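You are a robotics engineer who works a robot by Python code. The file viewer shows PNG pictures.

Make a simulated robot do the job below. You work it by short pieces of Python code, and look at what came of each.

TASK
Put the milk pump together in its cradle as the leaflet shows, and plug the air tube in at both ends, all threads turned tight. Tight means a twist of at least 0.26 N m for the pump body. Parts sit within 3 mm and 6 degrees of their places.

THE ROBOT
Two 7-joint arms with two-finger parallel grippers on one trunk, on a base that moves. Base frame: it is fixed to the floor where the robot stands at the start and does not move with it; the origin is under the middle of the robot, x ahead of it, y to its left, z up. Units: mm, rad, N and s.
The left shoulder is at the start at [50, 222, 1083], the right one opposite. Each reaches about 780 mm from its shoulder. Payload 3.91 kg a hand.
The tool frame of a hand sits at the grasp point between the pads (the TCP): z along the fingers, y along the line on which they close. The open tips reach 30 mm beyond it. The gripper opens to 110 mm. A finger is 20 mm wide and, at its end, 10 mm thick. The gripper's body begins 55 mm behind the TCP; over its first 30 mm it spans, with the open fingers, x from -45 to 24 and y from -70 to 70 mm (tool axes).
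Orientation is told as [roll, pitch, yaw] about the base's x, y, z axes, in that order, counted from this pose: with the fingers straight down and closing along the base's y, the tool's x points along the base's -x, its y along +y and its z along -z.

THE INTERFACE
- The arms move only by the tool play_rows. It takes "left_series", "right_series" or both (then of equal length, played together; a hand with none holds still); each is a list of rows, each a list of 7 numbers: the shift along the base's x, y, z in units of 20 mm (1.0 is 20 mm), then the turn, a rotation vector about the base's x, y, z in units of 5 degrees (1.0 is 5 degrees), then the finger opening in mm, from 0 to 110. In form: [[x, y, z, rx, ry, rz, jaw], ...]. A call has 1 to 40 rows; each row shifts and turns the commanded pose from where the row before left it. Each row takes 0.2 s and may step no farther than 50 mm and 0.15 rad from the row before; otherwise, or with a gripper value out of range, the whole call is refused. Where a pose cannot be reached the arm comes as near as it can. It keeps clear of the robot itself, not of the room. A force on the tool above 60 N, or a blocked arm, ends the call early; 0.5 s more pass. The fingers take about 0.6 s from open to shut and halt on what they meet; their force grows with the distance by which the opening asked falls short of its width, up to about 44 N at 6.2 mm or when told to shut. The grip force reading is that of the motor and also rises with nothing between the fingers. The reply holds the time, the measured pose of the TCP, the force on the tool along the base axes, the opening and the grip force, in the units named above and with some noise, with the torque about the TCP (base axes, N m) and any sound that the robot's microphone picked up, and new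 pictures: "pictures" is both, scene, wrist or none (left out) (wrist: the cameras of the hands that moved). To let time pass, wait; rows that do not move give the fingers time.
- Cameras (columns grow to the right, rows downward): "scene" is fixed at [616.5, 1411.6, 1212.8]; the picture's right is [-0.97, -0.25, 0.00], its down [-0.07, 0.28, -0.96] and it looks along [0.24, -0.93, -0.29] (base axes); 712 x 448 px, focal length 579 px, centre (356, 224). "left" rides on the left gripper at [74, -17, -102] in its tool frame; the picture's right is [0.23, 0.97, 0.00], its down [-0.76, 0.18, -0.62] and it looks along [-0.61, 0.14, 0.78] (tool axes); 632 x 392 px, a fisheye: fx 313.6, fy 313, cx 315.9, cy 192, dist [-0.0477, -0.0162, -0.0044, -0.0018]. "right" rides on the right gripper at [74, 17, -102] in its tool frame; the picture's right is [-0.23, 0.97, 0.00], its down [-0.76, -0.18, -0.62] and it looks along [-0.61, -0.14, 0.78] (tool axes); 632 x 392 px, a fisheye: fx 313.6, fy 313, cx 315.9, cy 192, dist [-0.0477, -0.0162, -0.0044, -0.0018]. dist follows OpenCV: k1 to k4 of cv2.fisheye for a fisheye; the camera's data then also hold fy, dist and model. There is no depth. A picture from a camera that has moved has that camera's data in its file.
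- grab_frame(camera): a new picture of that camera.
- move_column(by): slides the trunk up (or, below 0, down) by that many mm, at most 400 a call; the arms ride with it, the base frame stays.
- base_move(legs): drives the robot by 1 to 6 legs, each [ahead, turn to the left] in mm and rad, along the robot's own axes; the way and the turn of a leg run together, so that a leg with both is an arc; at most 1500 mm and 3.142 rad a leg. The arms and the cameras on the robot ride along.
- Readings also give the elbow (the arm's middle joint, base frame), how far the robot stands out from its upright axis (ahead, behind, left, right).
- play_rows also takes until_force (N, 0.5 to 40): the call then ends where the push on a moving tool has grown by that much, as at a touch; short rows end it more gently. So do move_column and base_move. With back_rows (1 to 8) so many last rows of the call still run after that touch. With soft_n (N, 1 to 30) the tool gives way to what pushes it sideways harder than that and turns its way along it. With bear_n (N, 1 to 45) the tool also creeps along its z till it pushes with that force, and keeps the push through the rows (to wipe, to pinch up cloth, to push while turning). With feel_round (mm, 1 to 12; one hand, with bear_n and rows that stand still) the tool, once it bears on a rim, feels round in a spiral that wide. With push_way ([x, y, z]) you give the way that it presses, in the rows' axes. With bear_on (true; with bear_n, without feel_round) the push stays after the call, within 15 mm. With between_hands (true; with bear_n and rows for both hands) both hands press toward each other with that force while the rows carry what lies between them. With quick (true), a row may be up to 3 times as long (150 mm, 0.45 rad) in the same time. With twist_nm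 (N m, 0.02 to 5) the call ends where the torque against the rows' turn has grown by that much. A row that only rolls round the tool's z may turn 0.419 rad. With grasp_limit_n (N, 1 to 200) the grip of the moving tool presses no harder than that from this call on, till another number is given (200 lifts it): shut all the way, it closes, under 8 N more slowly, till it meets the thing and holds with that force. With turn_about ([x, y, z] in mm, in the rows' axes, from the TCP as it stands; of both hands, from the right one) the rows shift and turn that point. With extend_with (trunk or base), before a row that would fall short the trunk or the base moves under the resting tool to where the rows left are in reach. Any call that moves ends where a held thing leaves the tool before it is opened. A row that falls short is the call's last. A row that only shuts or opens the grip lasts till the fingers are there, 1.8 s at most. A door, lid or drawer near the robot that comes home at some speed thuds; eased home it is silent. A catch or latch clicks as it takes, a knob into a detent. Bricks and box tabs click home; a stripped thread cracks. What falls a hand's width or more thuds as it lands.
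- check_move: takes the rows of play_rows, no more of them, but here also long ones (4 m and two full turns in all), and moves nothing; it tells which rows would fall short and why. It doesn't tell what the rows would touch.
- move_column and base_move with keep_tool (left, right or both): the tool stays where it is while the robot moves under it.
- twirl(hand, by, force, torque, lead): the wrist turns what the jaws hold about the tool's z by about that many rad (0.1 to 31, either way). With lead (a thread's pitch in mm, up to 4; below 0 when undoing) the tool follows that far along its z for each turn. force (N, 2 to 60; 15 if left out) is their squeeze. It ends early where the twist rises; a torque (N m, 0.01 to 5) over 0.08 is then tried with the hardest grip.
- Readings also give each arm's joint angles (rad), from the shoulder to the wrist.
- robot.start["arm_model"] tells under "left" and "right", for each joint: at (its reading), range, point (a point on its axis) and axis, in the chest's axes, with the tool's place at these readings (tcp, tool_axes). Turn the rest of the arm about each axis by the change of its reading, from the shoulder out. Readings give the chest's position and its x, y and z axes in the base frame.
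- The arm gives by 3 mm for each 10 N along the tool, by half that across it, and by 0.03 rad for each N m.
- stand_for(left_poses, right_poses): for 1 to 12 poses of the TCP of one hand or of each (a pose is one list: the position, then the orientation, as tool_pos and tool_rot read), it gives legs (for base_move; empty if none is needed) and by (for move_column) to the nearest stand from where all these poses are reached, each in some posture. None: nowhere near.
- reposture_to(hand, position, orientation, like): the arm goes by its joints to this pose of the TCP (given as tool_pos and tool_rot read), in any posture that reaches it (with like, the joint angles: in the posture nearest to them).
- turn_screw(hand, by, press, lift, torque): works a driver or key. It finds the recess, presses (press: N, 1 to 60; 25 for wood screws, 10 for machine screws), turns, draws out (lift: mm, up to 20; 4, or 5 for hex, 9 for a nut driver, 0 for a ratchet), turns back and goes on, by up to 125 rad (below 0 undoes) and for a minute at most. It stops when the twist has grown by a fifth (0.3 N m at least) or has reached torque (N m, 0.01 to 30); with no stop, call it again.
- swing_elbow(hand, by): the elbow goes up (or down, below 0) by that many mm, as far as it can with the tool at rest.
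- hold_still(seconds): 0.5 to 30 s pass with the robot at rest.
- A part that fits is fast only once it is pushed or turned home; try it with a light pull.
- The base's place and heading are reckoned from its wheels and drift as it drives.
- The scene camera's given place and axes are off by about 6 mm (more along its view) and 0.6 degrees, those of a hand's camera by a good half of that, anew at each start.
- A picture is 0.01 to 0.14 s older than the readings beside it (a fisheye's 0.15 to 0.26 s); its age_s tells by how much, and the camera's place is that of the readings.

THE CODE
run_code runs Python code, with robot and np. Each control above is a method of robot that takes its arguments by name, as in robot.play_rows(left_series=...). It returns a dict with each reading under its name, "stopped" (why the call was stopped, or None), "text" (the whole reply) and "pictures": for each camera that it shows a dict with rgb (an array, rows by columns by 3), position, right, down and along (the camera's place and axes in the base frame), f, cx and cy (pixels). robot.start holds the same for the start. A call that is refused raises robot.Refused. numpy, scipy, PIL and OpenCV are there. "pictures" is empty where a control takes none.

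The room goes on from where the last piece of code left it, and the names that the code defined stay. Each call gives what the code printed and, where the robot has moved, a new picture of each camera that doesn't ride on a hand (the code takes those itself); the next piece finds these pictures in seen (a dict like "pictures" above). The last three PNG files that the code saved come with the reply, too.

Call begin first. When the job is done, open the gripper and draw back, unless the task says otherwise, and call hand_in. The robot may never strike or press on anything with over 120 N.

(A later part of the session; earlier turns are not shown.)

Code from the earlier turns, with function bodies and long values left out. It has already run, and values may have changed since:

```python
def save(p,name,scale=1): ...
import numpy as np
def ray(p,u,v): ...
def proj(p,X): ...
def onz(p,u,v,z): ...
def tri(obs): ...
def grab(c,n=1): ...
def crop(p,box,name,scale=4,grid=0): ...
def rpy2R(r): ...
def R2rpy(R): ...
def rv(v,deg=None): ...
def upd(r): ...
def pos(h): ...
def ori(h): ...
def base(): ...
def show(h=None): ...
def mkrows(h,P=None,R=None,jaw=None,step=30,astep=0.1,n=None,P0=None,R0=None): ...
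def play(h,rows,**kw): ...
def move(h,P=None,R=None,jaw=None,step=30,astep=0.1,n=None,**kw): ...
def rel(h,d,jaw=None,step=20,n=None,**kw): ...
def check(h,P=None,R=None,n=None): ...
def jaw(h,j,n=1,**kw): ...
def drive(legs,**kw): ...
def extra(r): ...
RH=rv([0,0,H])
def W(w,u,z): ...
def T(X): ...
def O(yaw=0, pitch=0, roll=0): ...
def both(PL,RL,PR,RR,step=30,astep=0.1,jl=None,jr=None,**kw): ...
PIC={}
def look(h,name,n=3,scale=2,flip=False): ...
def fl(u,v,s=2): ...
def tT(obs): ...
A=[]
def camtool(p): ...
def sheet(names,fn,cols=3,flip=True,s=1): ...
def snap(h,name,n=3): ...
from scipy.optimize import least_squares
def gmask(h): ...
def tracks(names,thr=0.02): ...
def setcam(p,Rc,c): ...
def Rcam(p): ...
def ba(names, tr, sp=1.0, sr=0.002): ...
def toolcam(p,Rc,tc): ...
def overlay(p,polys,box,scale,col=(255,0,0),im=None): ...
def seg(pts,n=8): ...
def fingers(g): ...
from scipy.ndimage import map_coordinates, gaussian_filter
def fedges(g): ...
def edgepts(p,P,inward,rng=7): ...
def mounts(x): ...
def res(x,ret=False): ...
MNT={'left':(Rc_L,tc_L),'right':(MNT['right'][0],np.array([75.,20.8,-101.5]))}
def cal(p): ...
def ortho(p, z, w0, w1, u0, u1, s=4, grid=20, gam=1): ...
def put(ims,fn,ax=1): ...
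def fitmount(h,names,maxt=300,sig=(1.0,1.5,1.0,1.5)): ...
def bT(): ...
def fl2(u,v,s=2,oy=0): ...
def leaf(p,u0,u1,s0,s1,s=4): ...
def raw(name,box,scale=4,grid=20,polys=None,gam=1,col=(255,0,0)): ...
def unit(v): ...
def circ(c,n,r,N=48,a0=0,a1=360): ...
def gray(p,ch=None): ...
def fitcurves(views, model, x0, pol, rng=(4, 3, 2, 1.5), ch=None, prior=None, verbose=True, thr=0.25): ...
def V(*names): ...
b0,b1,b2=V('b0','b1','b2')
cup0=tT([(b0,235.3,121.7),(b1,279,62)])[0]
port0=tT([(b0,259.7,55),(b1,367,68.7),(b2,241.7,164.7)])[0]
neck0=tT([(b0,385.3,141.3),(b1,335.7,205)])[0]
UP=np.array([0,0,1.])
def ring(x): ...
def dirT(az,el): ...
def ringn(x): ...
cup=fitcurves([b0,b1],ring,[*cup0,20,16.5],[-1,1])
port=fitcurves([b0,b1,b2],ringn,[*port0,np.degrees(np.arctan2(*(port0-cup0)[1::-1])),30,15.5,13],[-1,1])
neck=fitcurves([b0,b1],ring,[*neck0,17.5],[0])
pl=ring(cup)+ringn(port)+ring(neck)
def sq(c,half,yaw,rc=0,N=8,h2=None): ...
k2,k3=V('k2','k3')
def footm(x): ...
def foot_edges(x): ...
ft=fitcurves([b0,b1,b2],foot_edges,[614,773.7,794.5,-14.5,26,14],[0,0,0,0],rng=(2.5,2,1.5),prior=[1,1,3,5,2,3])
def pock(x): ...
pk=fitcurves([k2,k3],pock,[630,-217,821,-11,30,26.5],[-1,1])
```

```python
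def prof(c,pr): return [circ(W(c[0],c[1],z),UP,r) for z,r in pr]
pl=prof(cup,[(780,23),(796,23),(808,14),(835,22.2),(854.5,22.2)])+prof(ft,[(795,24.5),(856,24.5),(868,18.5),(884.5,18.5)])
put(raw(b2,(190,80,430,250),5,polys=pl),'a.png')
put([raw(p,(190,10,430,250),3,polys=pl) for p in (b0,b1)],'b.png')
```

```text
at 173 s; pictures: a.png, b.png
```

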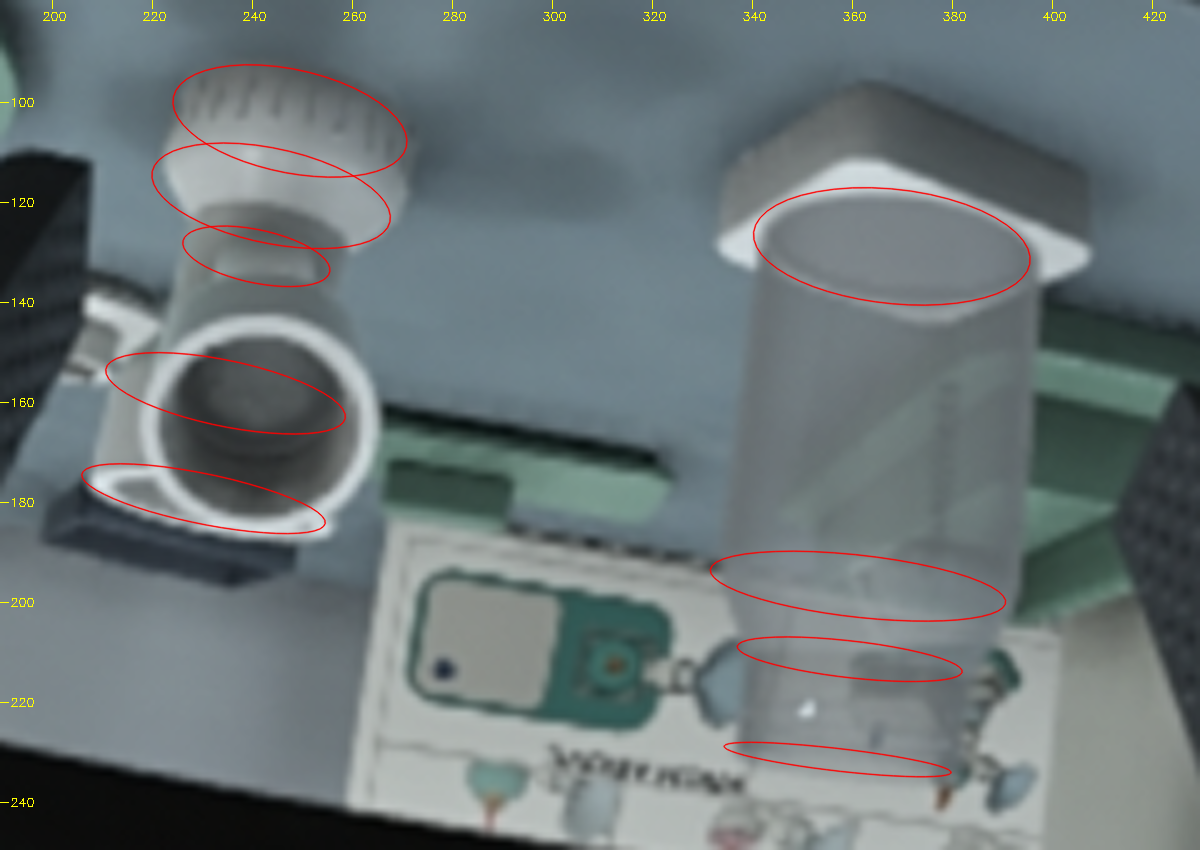

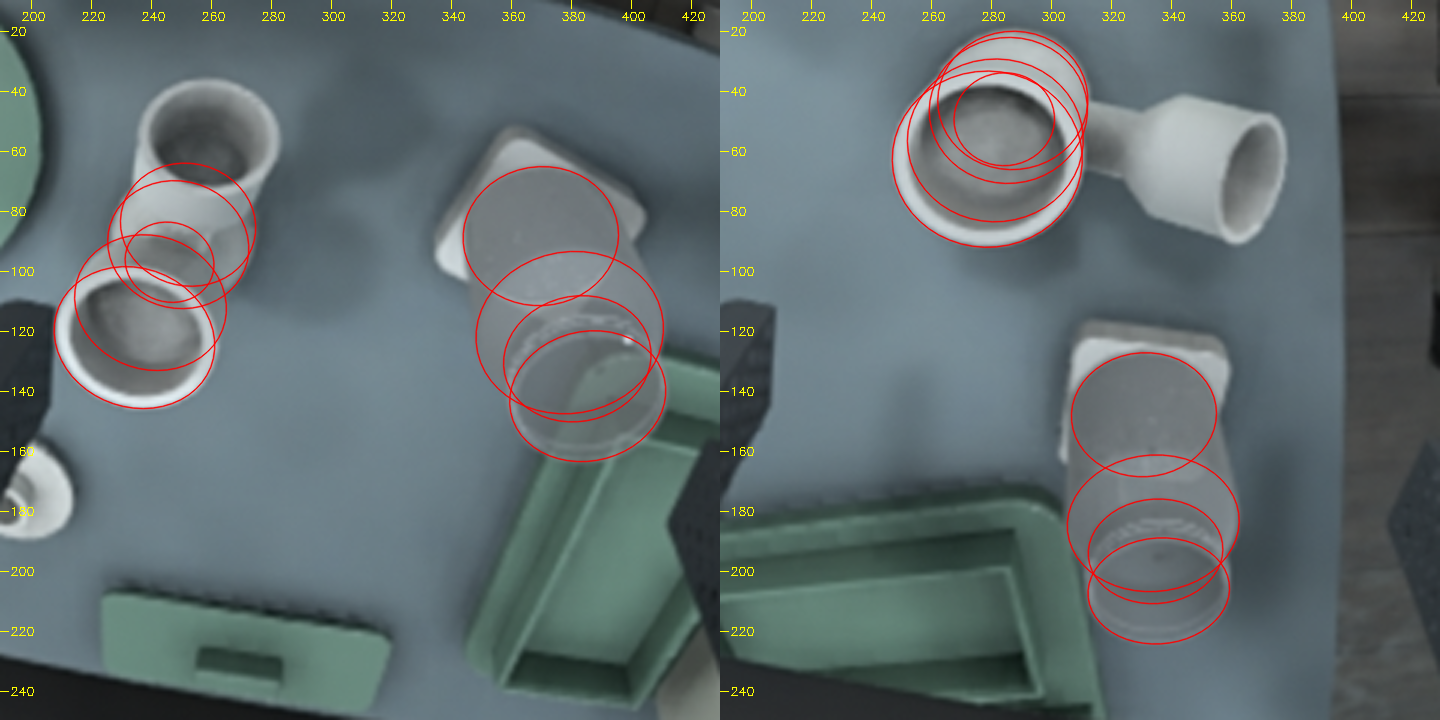

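```python
move('left',W(490,715,1000),O(0,10));move('left',W(520,1060,1080),O(0,0))
TZ=780.
Pb=np.array([614.2,773.4])
move('right',W(600,700,1020),O(-14.5,0),jaw=72)
check('right',W(*Pb,858),O(-14.5,0))
move('right',W(*Pb,925),O(-14.5,0)); p=cal(snap('right','b3'))
show('right');print(T(p['tp2']))
def nk(x): return [circ(W(x[0],x[1],884.5),UP,18.7)]
def foot2(x): return foot_edges([x[0],x[1],794.3,x[2],26,14.5])[:2]
f2=fitcurves([p],foot2,[*Pb,-14.5],[0,0],rng=(3,2,1.5))
put(raw(p,(200,20,460,260),4,polys=prof(f2,[(794.5,24.3),(856,24.3),(884.5,18.5)])+[sq([f2[0],f2[1],794.3],26,f2[2],6)]),'a.png')
```

```text
every row is in reach
right pos [759.5, 628.5, 924.9] rot [0.002, -0.003, -0.463] F [1.0, -0.2, 0.3] T [-0.02, -0.03, 0.0] gap 72.0 gf 0.1 q [1.815, 0.344, -1.765, 1.663, -1.354, 1.44, -1.625] elb [598.7, 390.1, 1146.2]
  stopped: None | base [349.8, 759.3, -0.231] chest z 1080.7 out [477.0, 293.0, 538.0, 365.0] t 182.3
[611.06 773.69 923.83]
fit [614.1  772.99 -15.03] med 0.19 n 11
at 182 s; pictures: scene, a.png
```

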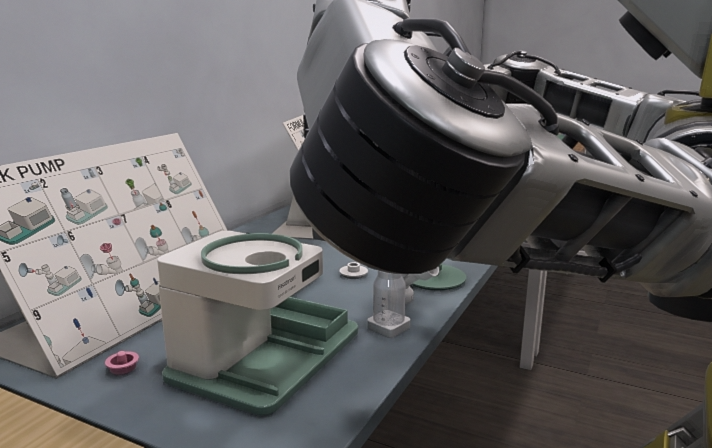

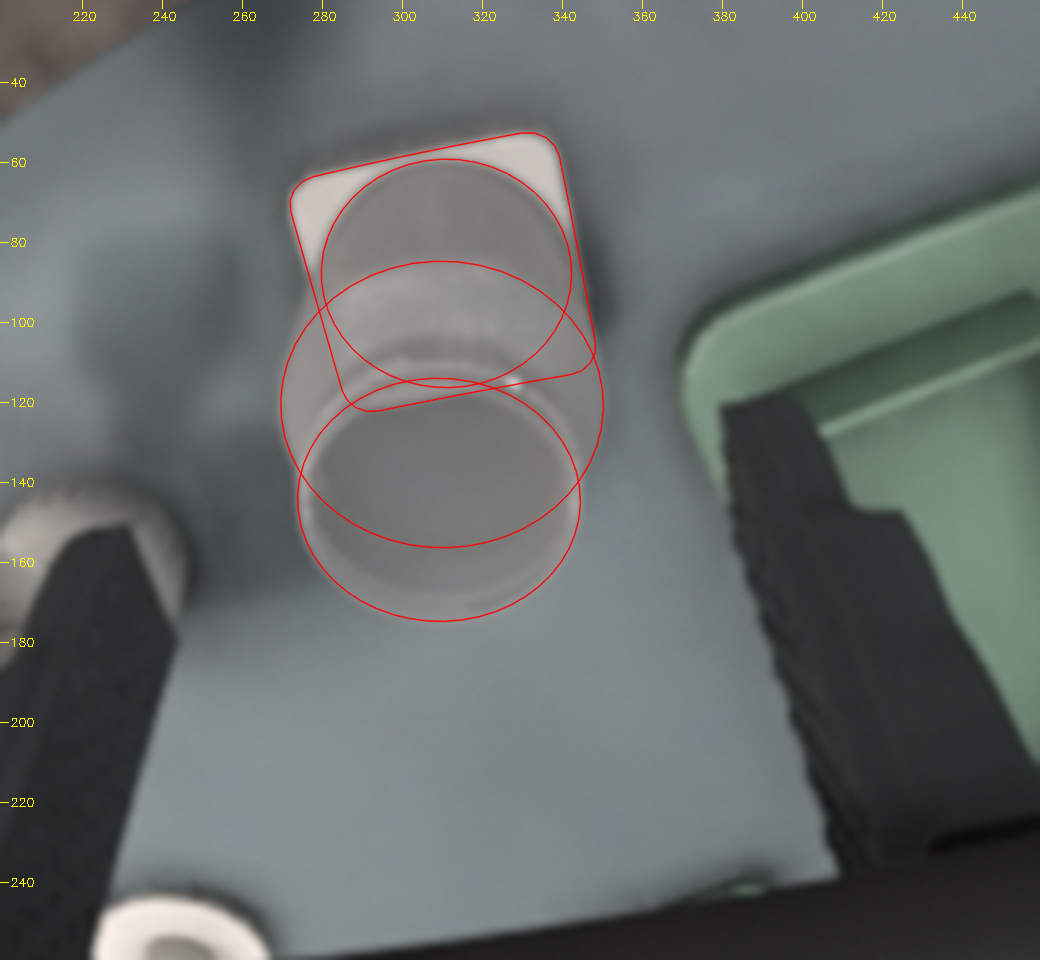

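```python
def relT(h,d,**kw): return rel(h,W(*d),**kw)
def fine(h,p,target,R=None,**kw):
    # move so that best-estimate tool position (from picture p) goes to target (table frame)
    d=W(*target)-p['tp2']
    Rt=None if R is None else R@p['tR2'].T@ori(h)
    return move(h,pos(h)+d,Rt,**kw)
fine('right',p,(614.0,773.1,915),O(-14.7,0))
relT('right',(0,0,-58),step=8,until_force=4); show('right')
p=cal(snap('right','b4'));print(T(p['tp2']))
f2=fitcurves([p],foot2,[*Pb,-14.5],[0,0],rng=(3,2,1.5))
put(raw(p,(200,20,460,260),4,polys=prof(f2,[(794.5,24.3),(856,24.3),(883.5,18.5)])+[sq([f2[0],f2[1],794.3],26,f2[2],6)]),'a.png')
```

```text
right pos [763.3, 628.0, 856.9] rot [-0.003, 0.002, -0.468] F [1.0, -0.6, 0.0] T [0.0, 0.02, 0.01] gap 72.0 gf 0.1 q [1.695, 0.326, -1.836, 1.639, -1.464, 1.34, -1.618] elb [608.2, 395.3, 1112.4]
  stopped: None | base [349.8, 759.3, -0.231] chest z 1080.6 out [482.0, 293.0, 538.0, 362.0] t 185.5
[615.35 773.07 856.9 ]
fit [614.07 773.44 -14.64] med 0.17 n 12
at 186 s; pictures: scene, a.png
```

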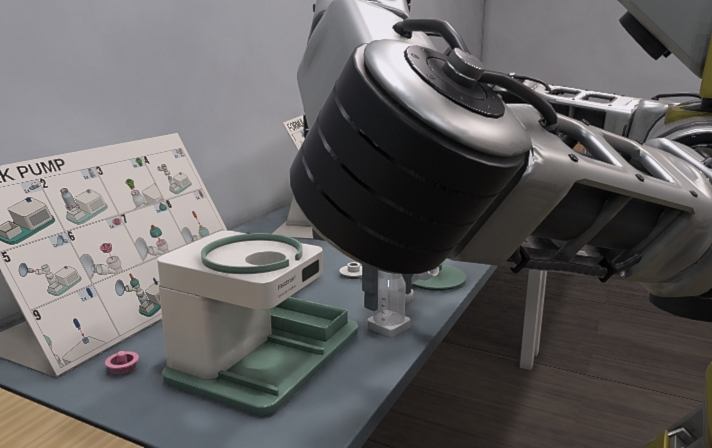

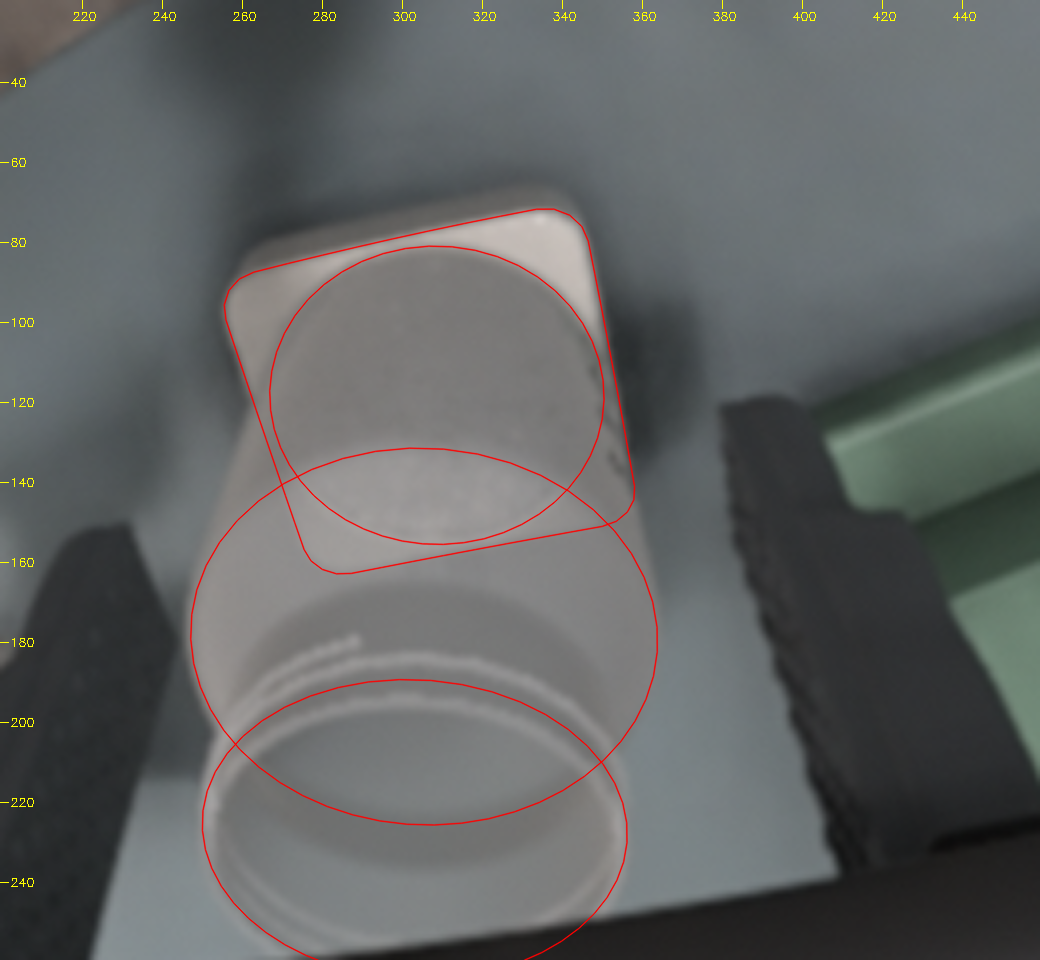

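```python
relT('right',(-1.1,0.3,0))
jaw('right',56,2)
r=jaw('right',0,1,grasp_limit_n=30); r=jaw('right',0,3); show('right');extra(r)
relT('right',(0,0,30),step=6); relT('right',(0,0,110),step=20); show('right')
p=cal(snap('right','b5'))
def tcam(name):
    p=PIC[name];return setcam(p,*MNT[p['hand']])
def foot_tool(x):
    # x: cx,cy,cz(top of the foot),yaw in tool frame
    c=np.array(x[:3]);Rr=rv([0,0,np.radians(x[3])]);L=lambda a,b:np.linspace(a,b,8)@Rr.T+c
    return [L((26,-20,0),(26,20,0)),L((8,26,0),(20,26,0)),L((8,-26,0),(20,-26,0))]
pt=tcam('b5')
fb=fitcurves([pt],foot_tool,[0,0,62.6,0],[0,0,0],rng=(3,2,1.5),prior=[2,2,0.7,3])
ZT=np.array([0,0,1.])
put(raw(pt,(200,20,460,260),4,polys=foot_tool(fb)+[circ([fb[0],fb[1],fb[2]-dz],ZT,r) for dz,r in[(0,24.3),(61.7,24.3),(89.7,17.5)]]),'a.png')
```

```text
right pos [762.3, 628.2, 856.2] rot [-0.003, 0.002, -0.468] F [0.2, 0.0, -1.2] T [0.0, -0.02, 0.02] gap 49.2 gf 28.0 q [1.696, 0.326, -1.836, 1.644, -1.464, 1.34, -1.613] elb [608.2, 395.3, 1112.4]
  stopped: None | base [349.8, 759.3, -0.231] chest z 1080.7 out [481.0, 293.0, 538.0, 362.0] t 188.8
right pos [762.0, 628.0, 997.5] rot [-0.003, 0.002, -0.468] F [-0.2, -0.9, 0.0] T [0.0, 0.0, 0.0] gap 49.2 gf 28.5 q [1.92, 0.333, -1.672, 1.585, -1.239, 1.585, -1.667] elb [590.2, 396.4, 1174.5]
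  stopped: None | base [349.8, 759.3, -0.231] chest z 1080.4 out [481.0, 293.0, 538.0, 360.0] t 191.9
fit [-0.55 -0.57 64.13  0.42] med 0.13 n 28
at 193 s; pictures: scene, a.png
```

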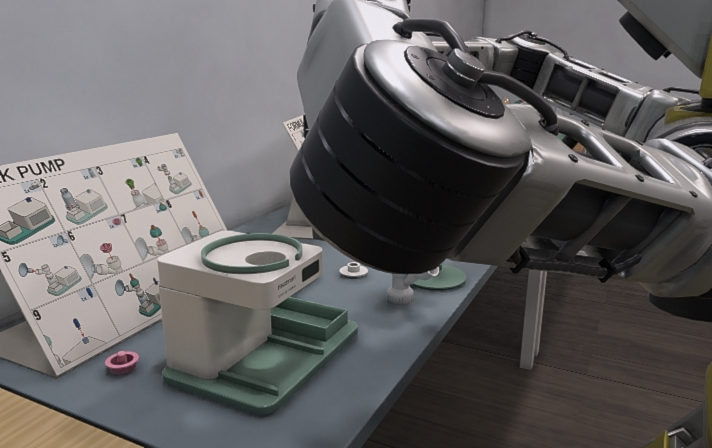

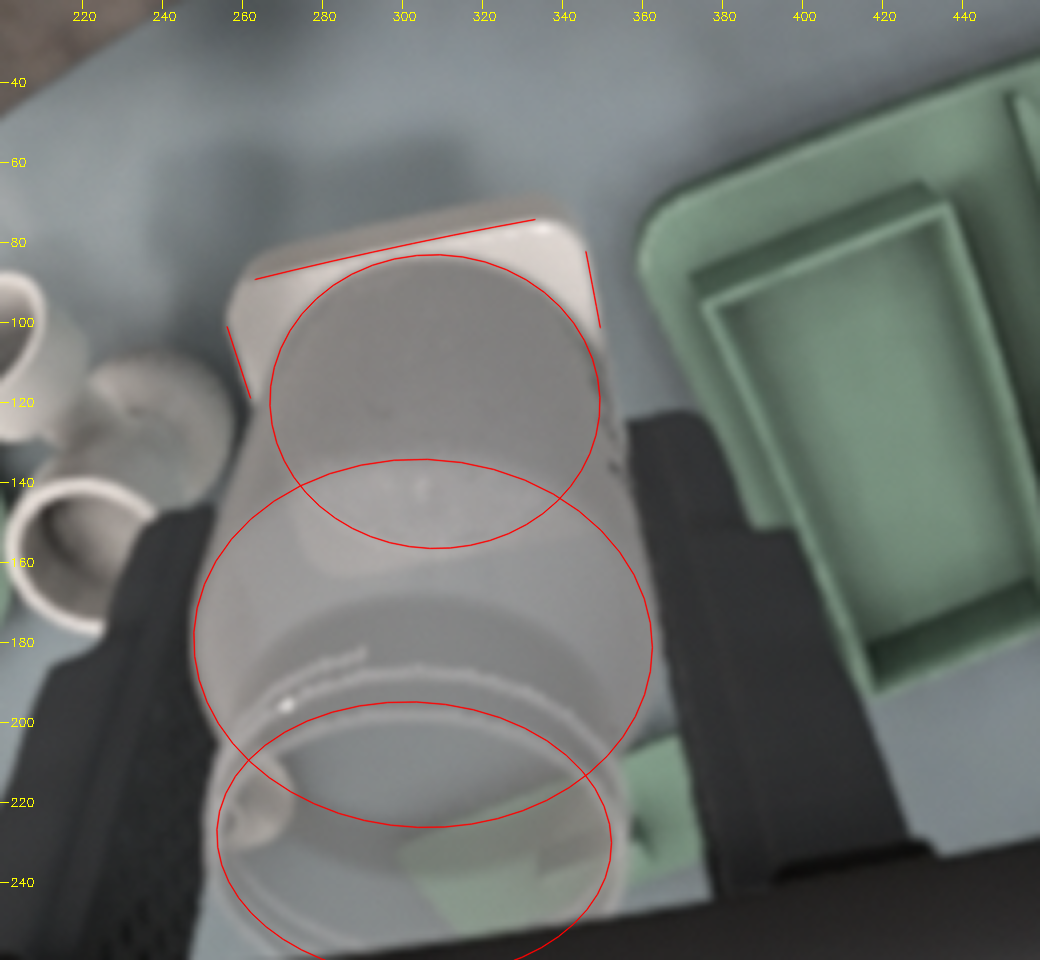

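```python
relT('right',(0,0,40))
move('right',W(540,480,1070),O(-10,0))
Pc=np.array([642.7,663.1])
move('left',W(580,850,1060),O(80,0),jaw=70)
check('left',W(620,700,1000),O(168,0))
move('left',W(620,700,1000),O(168,0)); 
check('left',W(*Pc,817),O(168,0))
move('left',W(*Pc,900),O(168,0)); p=cal(snap('left','b6'));show('left');print(T(p['tp2']))
def cupm(x): return [circ(W(x[0],x[1],x[2]),UP,r) for r in (22.2,18.5)]
c2=fitcurves([p],cupm,[*Pc,855],[-1,1],prior=[5,5,2])
put(raw(p,(200,20,460,260),4,polys=cupm(c2)+prof(c2,[(780,23),(793,23)])+ringn(port)),'a.png')
```

```text
every row is in reach
every row is in reach
left pos [765.4, 514.2, 900.9] rot [0.0, 0.004, 2.721] F [-0.6, 0.8, 0.9] T [0.01, -0.01, 0.03] gap 69.8 gf 0.0 q [1.82, -0.368, -2.014, 0.831, -1.031, 1.356, 0.894] elb [675.7, 783.5, 1140.8]
  stopped: None | base [349.8, 759.3, -0.231] chest z 1083.1 out [564.0, 293.0, 293.0, 556.0] t 204.9
[641.34 662.54 900.2 ]
fit [640.42 662.5  853.91] med 0.1 n 92
at 205 s; pictures: scene, a.png
```

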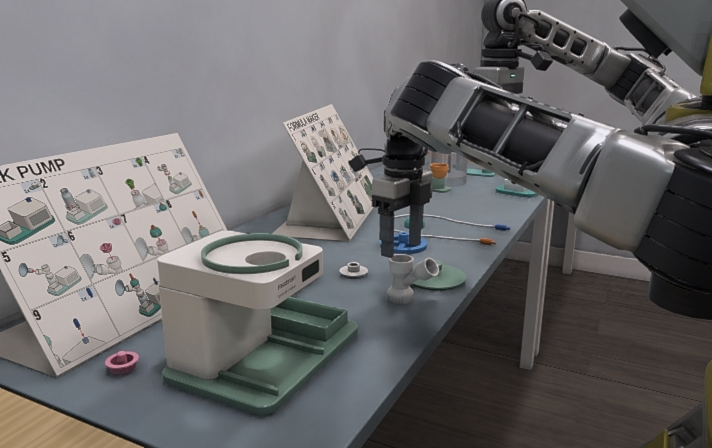

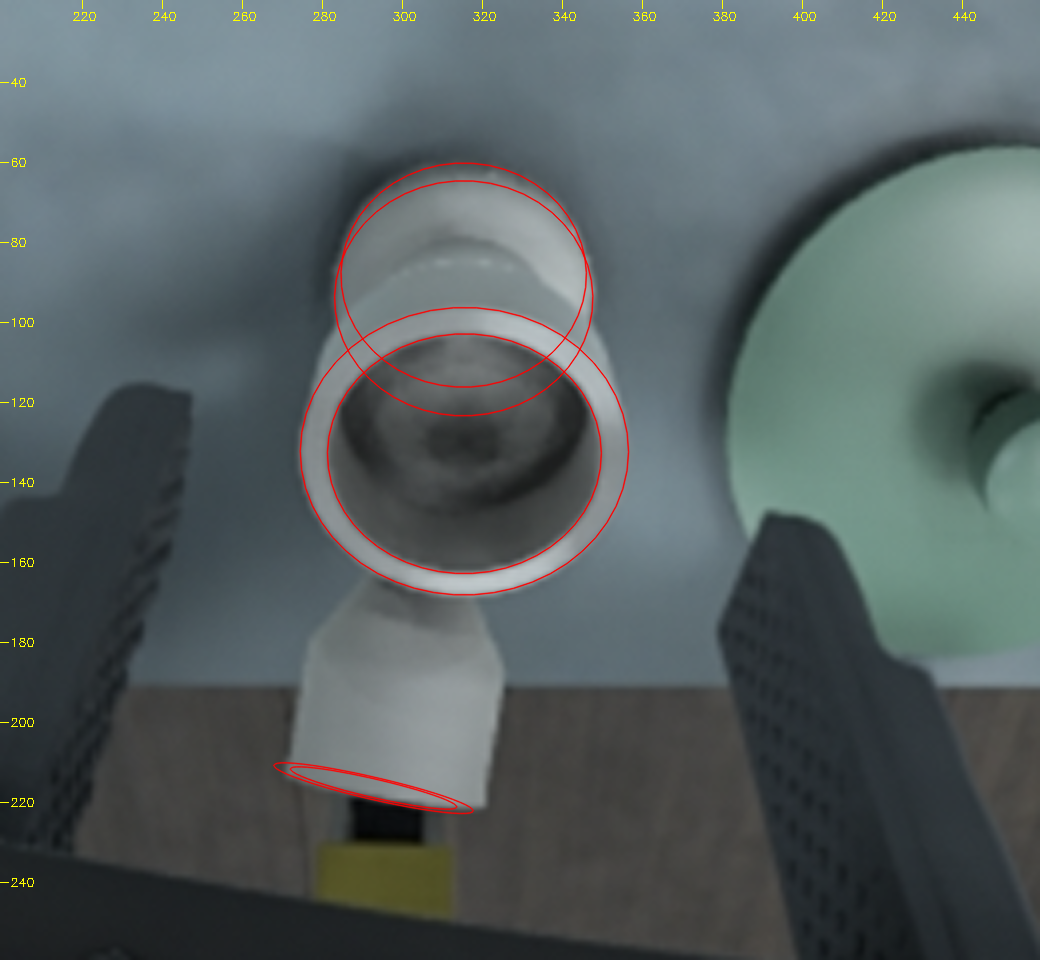

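```python
fine('left',p,(640.9,662.6,885),O(168,0),jaw=58)
relT('left',(0,0,-45),step=8,until_force=4)
p=cal(snap('left','b7'));print(T(p['tp2']))
c2=fitcurves([p],cupm,[*c2],[-1,1],prior=[5,5,2])
im1=raw(p,(200,20,460,260),3,polys=cupm(c2)+prof(c2,[(780,23),(793,23)]))
fine('left',p,(c2[0],c2[1],816.5),None,step=6,until_force=4);show('left')
p=cal(snap('left','b8'));print(T(p['tp2']))
put([im1,raw(p,(200,20,460,260),3,polys=cupm(c2)+prof(c2,[(780,23),(793,23)]))],'a.png')
```

```text
[642.38 664.93 838.99]
fit [641.14 662.66 854.48] med 0.1 n 55
left pos [765.9, 512.2, 818.0] rot [0.003, -0.002, 2.718] F [0.2, 0.3, -0.1] T [-0.02, 0.0, -0.02] gap 58.1 gf 0.1 q [1.604, -0.391, -2.012, 0.756, -1.206, 1.286, 0.895] elb [680.2, 778.7, 1081.7]
  stopped: None | base [349.8, 759.3, -0.231] chest z 1080.8 out [566.0, 293.0, 293.0, 557.0] t 210.2
[642.24 660.99 817.8 ]
at 211 s; pictures: scene, a.png
```

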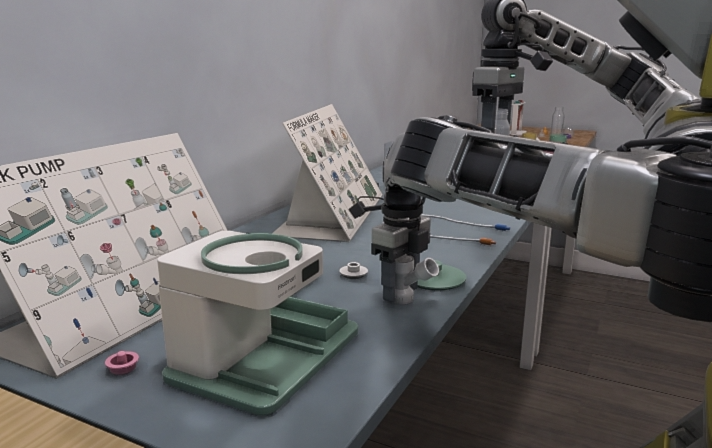

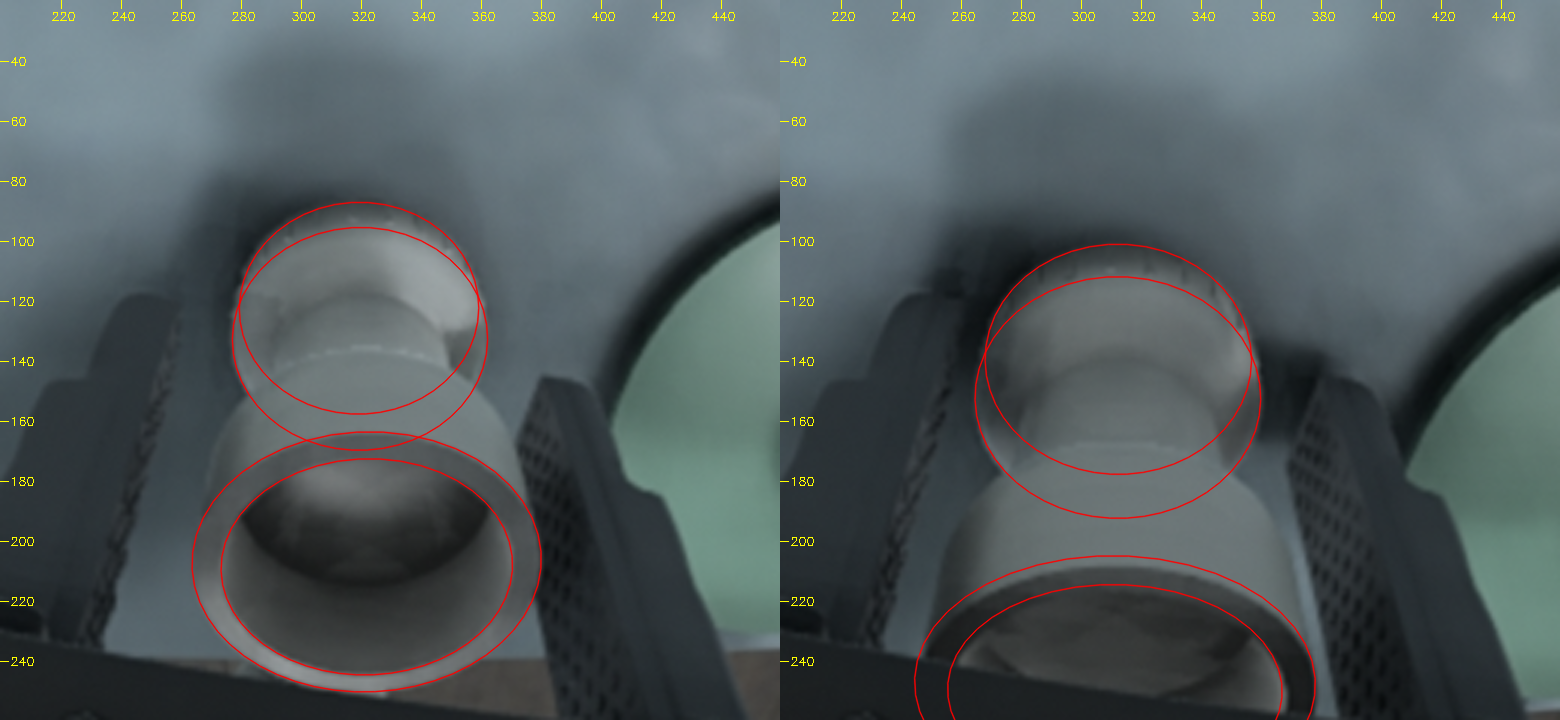

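```python
def cupt(x): return [circ(x[:3],ZT,22.2,24,*A),circ(x[:3],ZT,18.5,24,*A)]
# find which angular range faces the camera (+x tool)
P=circ([0,0,0],ZT,1,4);print(P)
relT('left',(-1.4,1.3,-0.8))
p=cal(snap('left','b9'));print(T(p['tp2']))
im1=raw(tcam('b9'),(200,20,460,260),3,polys=[circ([0,0,z],ZT,r) for z,r in [(-38,22.2),(-38,18.5),(36.5,23),(23.5,23)]])
put(im1,'a.png')
```

```text
[[-1.  0.  0.]
 [-0. -1.  0.]
 [ 1. -0.  0.]
 [ 0.  1.  0.]
 [-1.  0.  0.]]
[640.2  662.98 815.85]
at 212 s; pictures: scene, a.png
```

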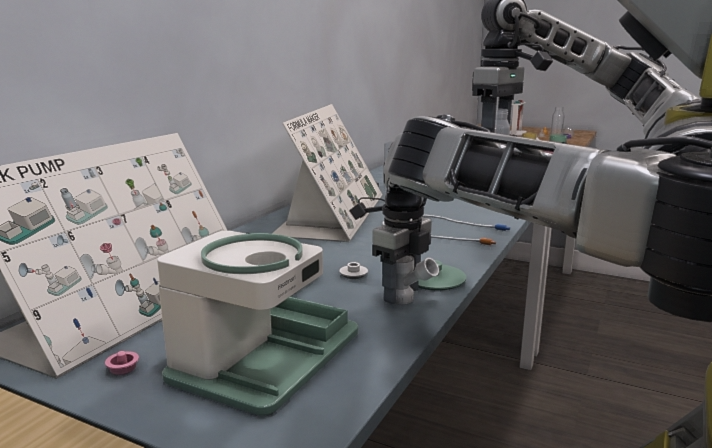

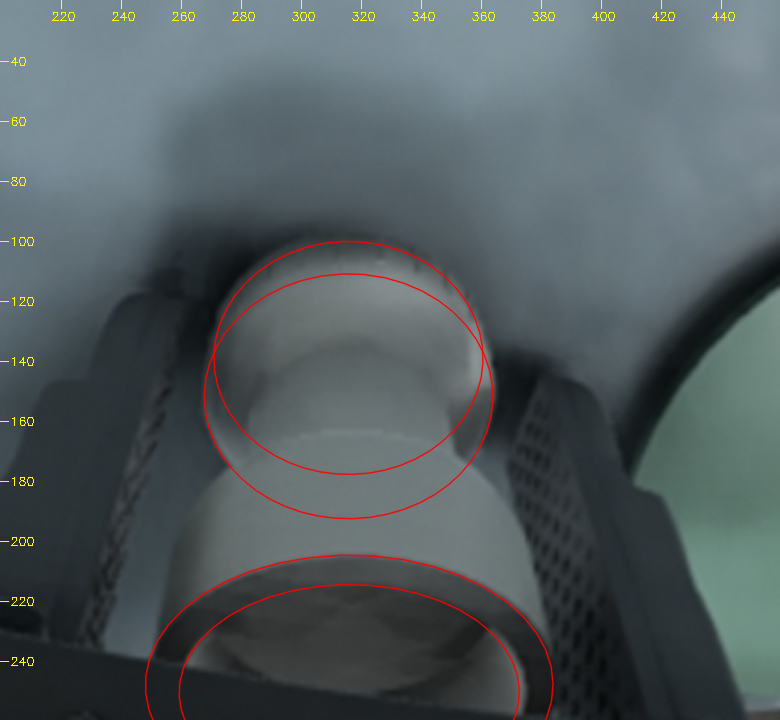

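```python
jaw('left',51,2)
r=jaw('left',0,1,grasp_limit_n=35); r=jaw('left',0,3); show('left')
relT('left',(0,0,25),step=5); relT('left',(0,0,140),step=20); show('left')
snap('left','b10')
BODYM=lambda x=0,y=0:[circ([x,y,z],ZT,r) for z,r in [(-38,22.2),(-38,18.5),(36.5,23),(23.5,23)]]
put(raw(tcam('b10'),(200,20,460,260),4,polys=BODYM()),'a.png')
```

```text
left pos [764.6, 515.3, 816.8] rot [0.003, -0.002, 2.718] F [0.3, 0.9, -0.2] T [0.03, -0.02, 0.03] gap 45.1 gf 34.1 q [1.609, -0.38, -2.014, 0.785, -1.208, 1.278, 0.911] elb [681.1, 782.0, 1083.4]
  stopped: None | base [349.8, 759.3, -0.231] chest z 1080.8 out [563.0, 293.0, 293.0, 557.0] t 214.2
left pos [762.7, 514.7, 981.8] rot [0.003, -0.002, 2.718] F [0.1, -0.8, -0.4] T [0.04, 0.0, 0.01] gap 45.1 gf 34.0 q [1.908, -0.358, -1.819, 0.763, -1.086, 1.557, 0.885] elb [670.3, 788.8, 1168.2]
  stopped: None | base [349.8, 759.3, -0.231] chest z 1080.8 out [562.0, 293.0, 293.0, 557.0] t 217.5
at 218 s; pictures: scene, a.png
```

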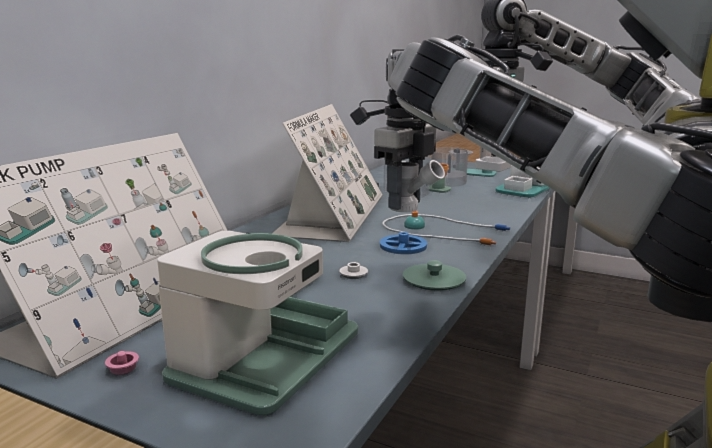

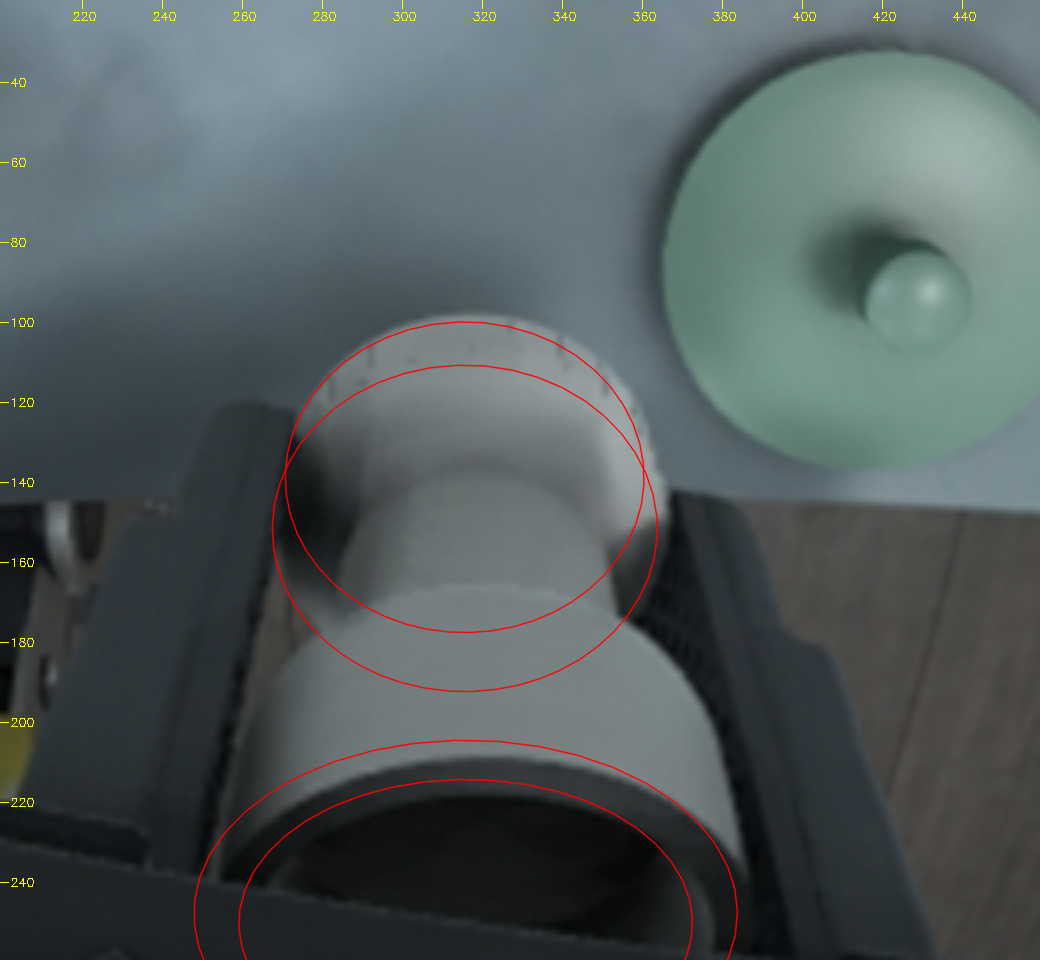

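```python
relT('left',(0,0,60))
move('left',W(560,1000,1070),O(100,0)); show()
b,hd=bT();print(b,hd)
def gotoT(w,u,hd_end=0,back=False):
    b,hd=bT();d=np.array([w,u])-b;a=np.arctan2(d[1],d[0]);L=np.hypot(*d)
    wrap=lambda x:(x+np.pi)%(2*np.pi)-np.pi
    if back: a=wrap(a+np.pi);L=-L
    drive([[0,wrap(a-hd)]])
    b,hd=bT();e=wrap(a-hd)
    if abs(e)>0.012: drive([[0,e]])
    b,hd=bT();L=(np.array([w,u])-b)@np.array([np.cos(hd),np.sin(hd)])
    drive([[L,0]])
    b,hd=bT();drive([[0,wrap(hd_end-hd)]]);print(bT())
gotoT(170,-190)
show()
```

```text
left pos [756.1, 859.9, 1066.4] rot [0.0, -0.003, 1.538] F [-1.1, 0.4, -0.3] T [0.0, 0.03, 0.03] gap 45.1 gf 33.7 q [2.042, 0.848, -1.545, 1.918, -1.141, 1.815, -0.246] elb [682.2, 1126.4, 1180.0]
right pos [629.2, 355.0, 1068.3] rot [0.002, 0.002, -0.386] F [-0.6, 0.2, -0.2] T [0.0, 0.01, 0.04] gap 48.9 gf 28.2 q [2.122, 1.215, -1.625, 1.885, -1.227, 1.944, -2.253] elb [386.7, 246.4, 1147.2]
  stopped: None | base [349.8, 759.3, -0.231] chest z 1084.7 out [434.0, 293.0, 493.0, 557.0] t 222.0
[183.83 815.54] -0.02100000000000002
drive None [347.8, 759.8, -1.825]
drive None [344.3, 761.2, -1.799]
drive None [114.6, -231.3, -1.779]
drive None [117.1, -228.4, -0.226]
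(array([ 162.14, -198.97]), np.float64(-0.016000000000000014))
left pos [525.2, -127.0, 1067.4] rot [-0.003, 0.001, 1.544] F [0.9, 0.1, 0.2] T [-0.01, -0.01, -0.01] gap 45.1 gf 33.8 q [2.042, 0.848, -1.541, 1.915, -1.141, 1.817, -0.25] elb [445.2, 140.9, 1179.5]
right pos [399.6, -631.6, 1067.7] rot [0.003, 0.002, -0.381] F [-0.4, -0.4, -0.3] T [-0.03, 0.01, 0.01] gap 48.9 gf 28.5 q [2.119, 1.215, -1.621, 1.885, -1.227, 1.944, -2.251] elb [162.1, -745.8, 1144.1]
  stopped: None | base [117.1, -228.4, -0.226] chest z 1082.7 out [434.0, 293.0, 493.0, 557.0] t 236.6
at 237 s; pictures: scene
```

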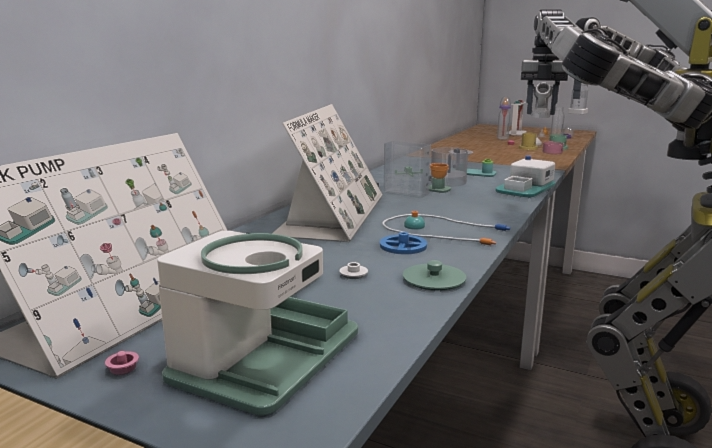

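```python
move('right',W(520,-370,1040),O(-10,0))
snap('left','c0');snap('right','c1');sheet(['c0','c1'],'a.png',cols=1,s=1.6)
put([ortho(cal(PIC[k]),780,400,850,-650,350,1.2,50) for k in ['c0','c1']],'b.png',0)
put([ortho(cal(PIC[k]),0,300,900,-900,100,.8,100) for k in ['c1']],'c.png',0)
```

```text
at 240 s; pictures: scene, a.png, b.png, c.png
```

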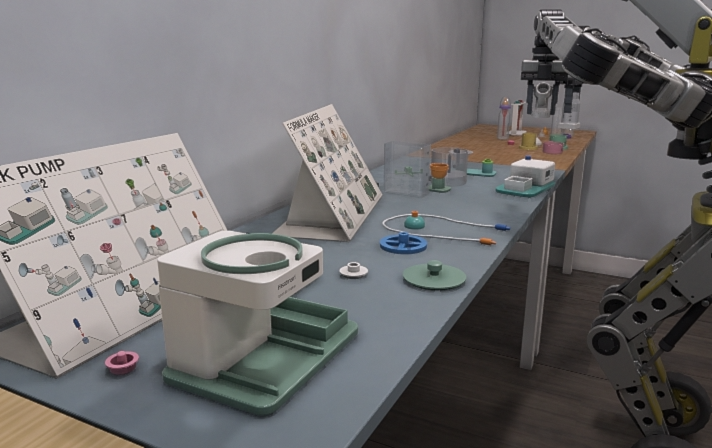

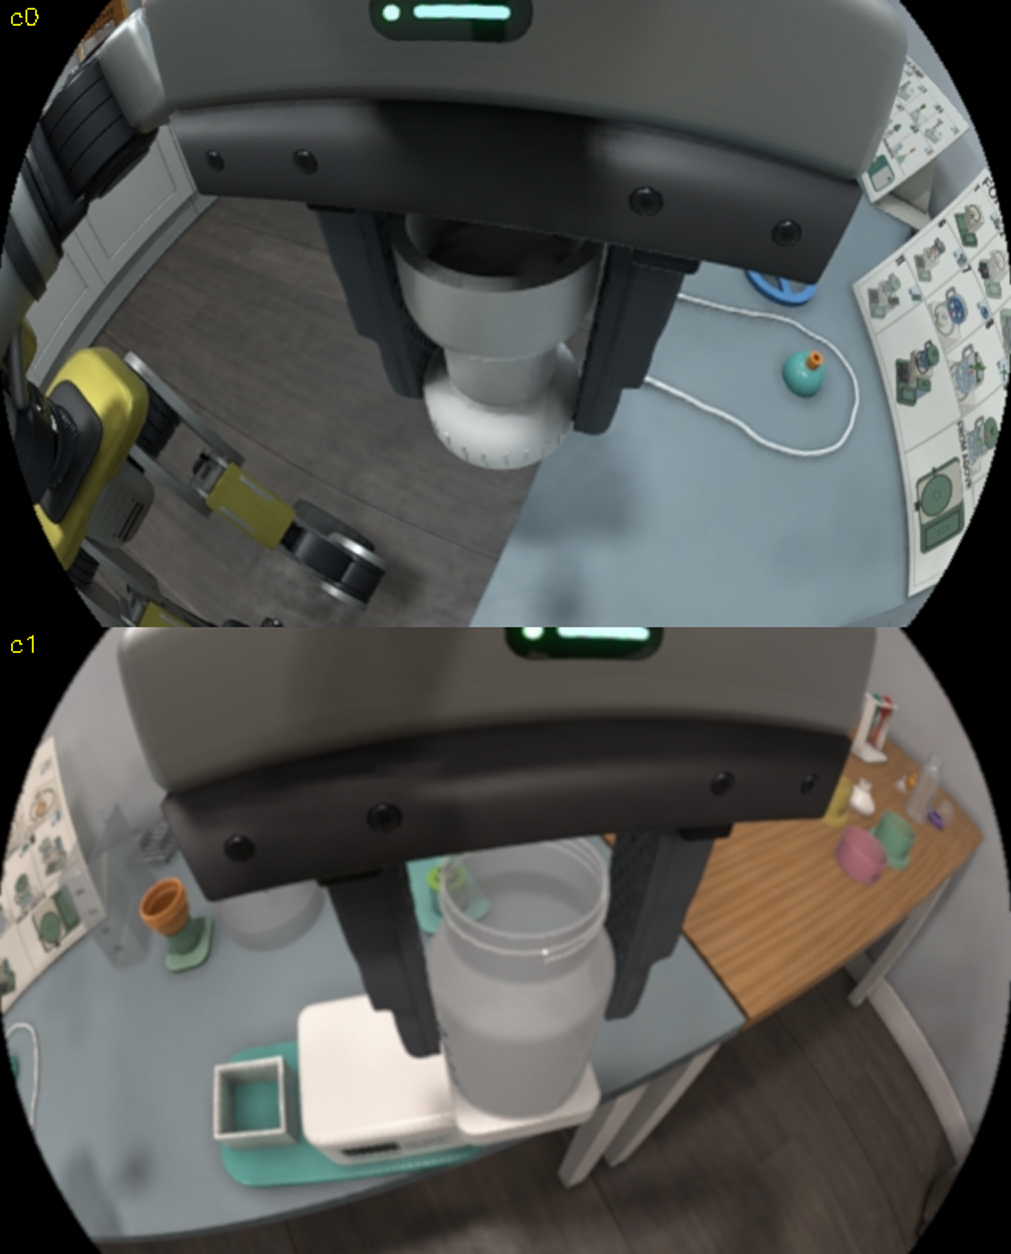

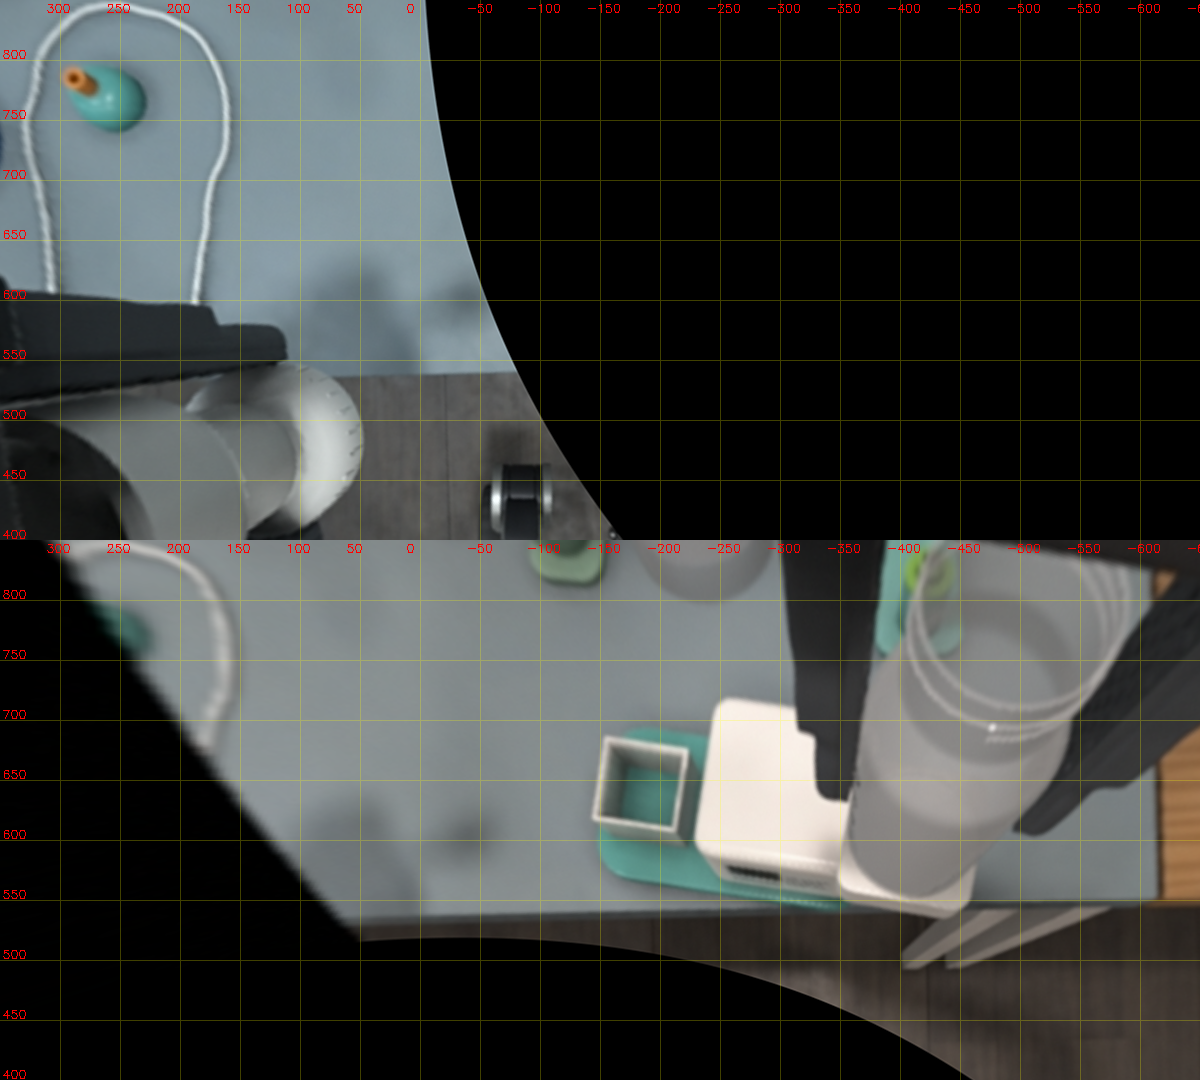

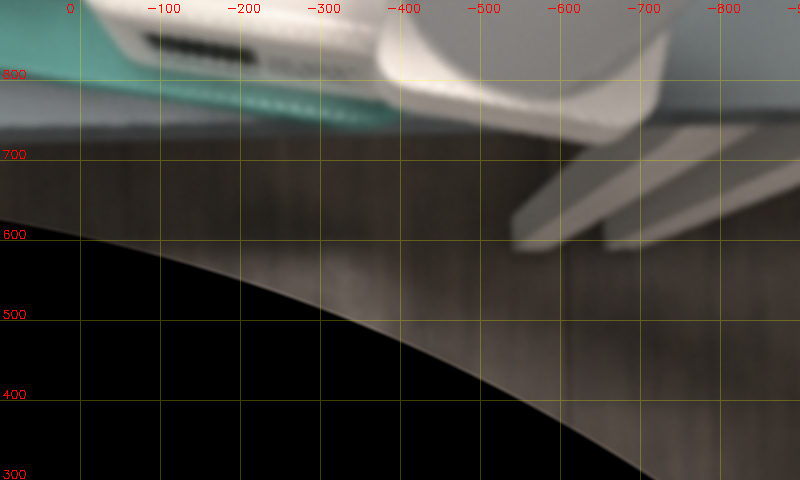

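```python
drive([[70,0]]);print(bT())
move('right',W(610,-300,1010),O(-10,0))
move('right',W(600,-275,965),O(-10,0));snap('right','c2')
move('right',W(600,-115,965),O(-10,0));snap('right','c3')
c2_,c3_=V('c2','c3')
put([ortho(p,823,580,680,-250,-140,5,10) for p in (c2_,c3_)],'a.png')
sheet(['c2','c3'],'b.png',cols=2,flip=False,s=1.2)
```

```text
drive None [185.1, -247.2, -0.229]
(array([ 232.56, -203.18]), np.float64(-0.019000000000000017))
at 246 s; pictures: scene, a.png, b.png
```

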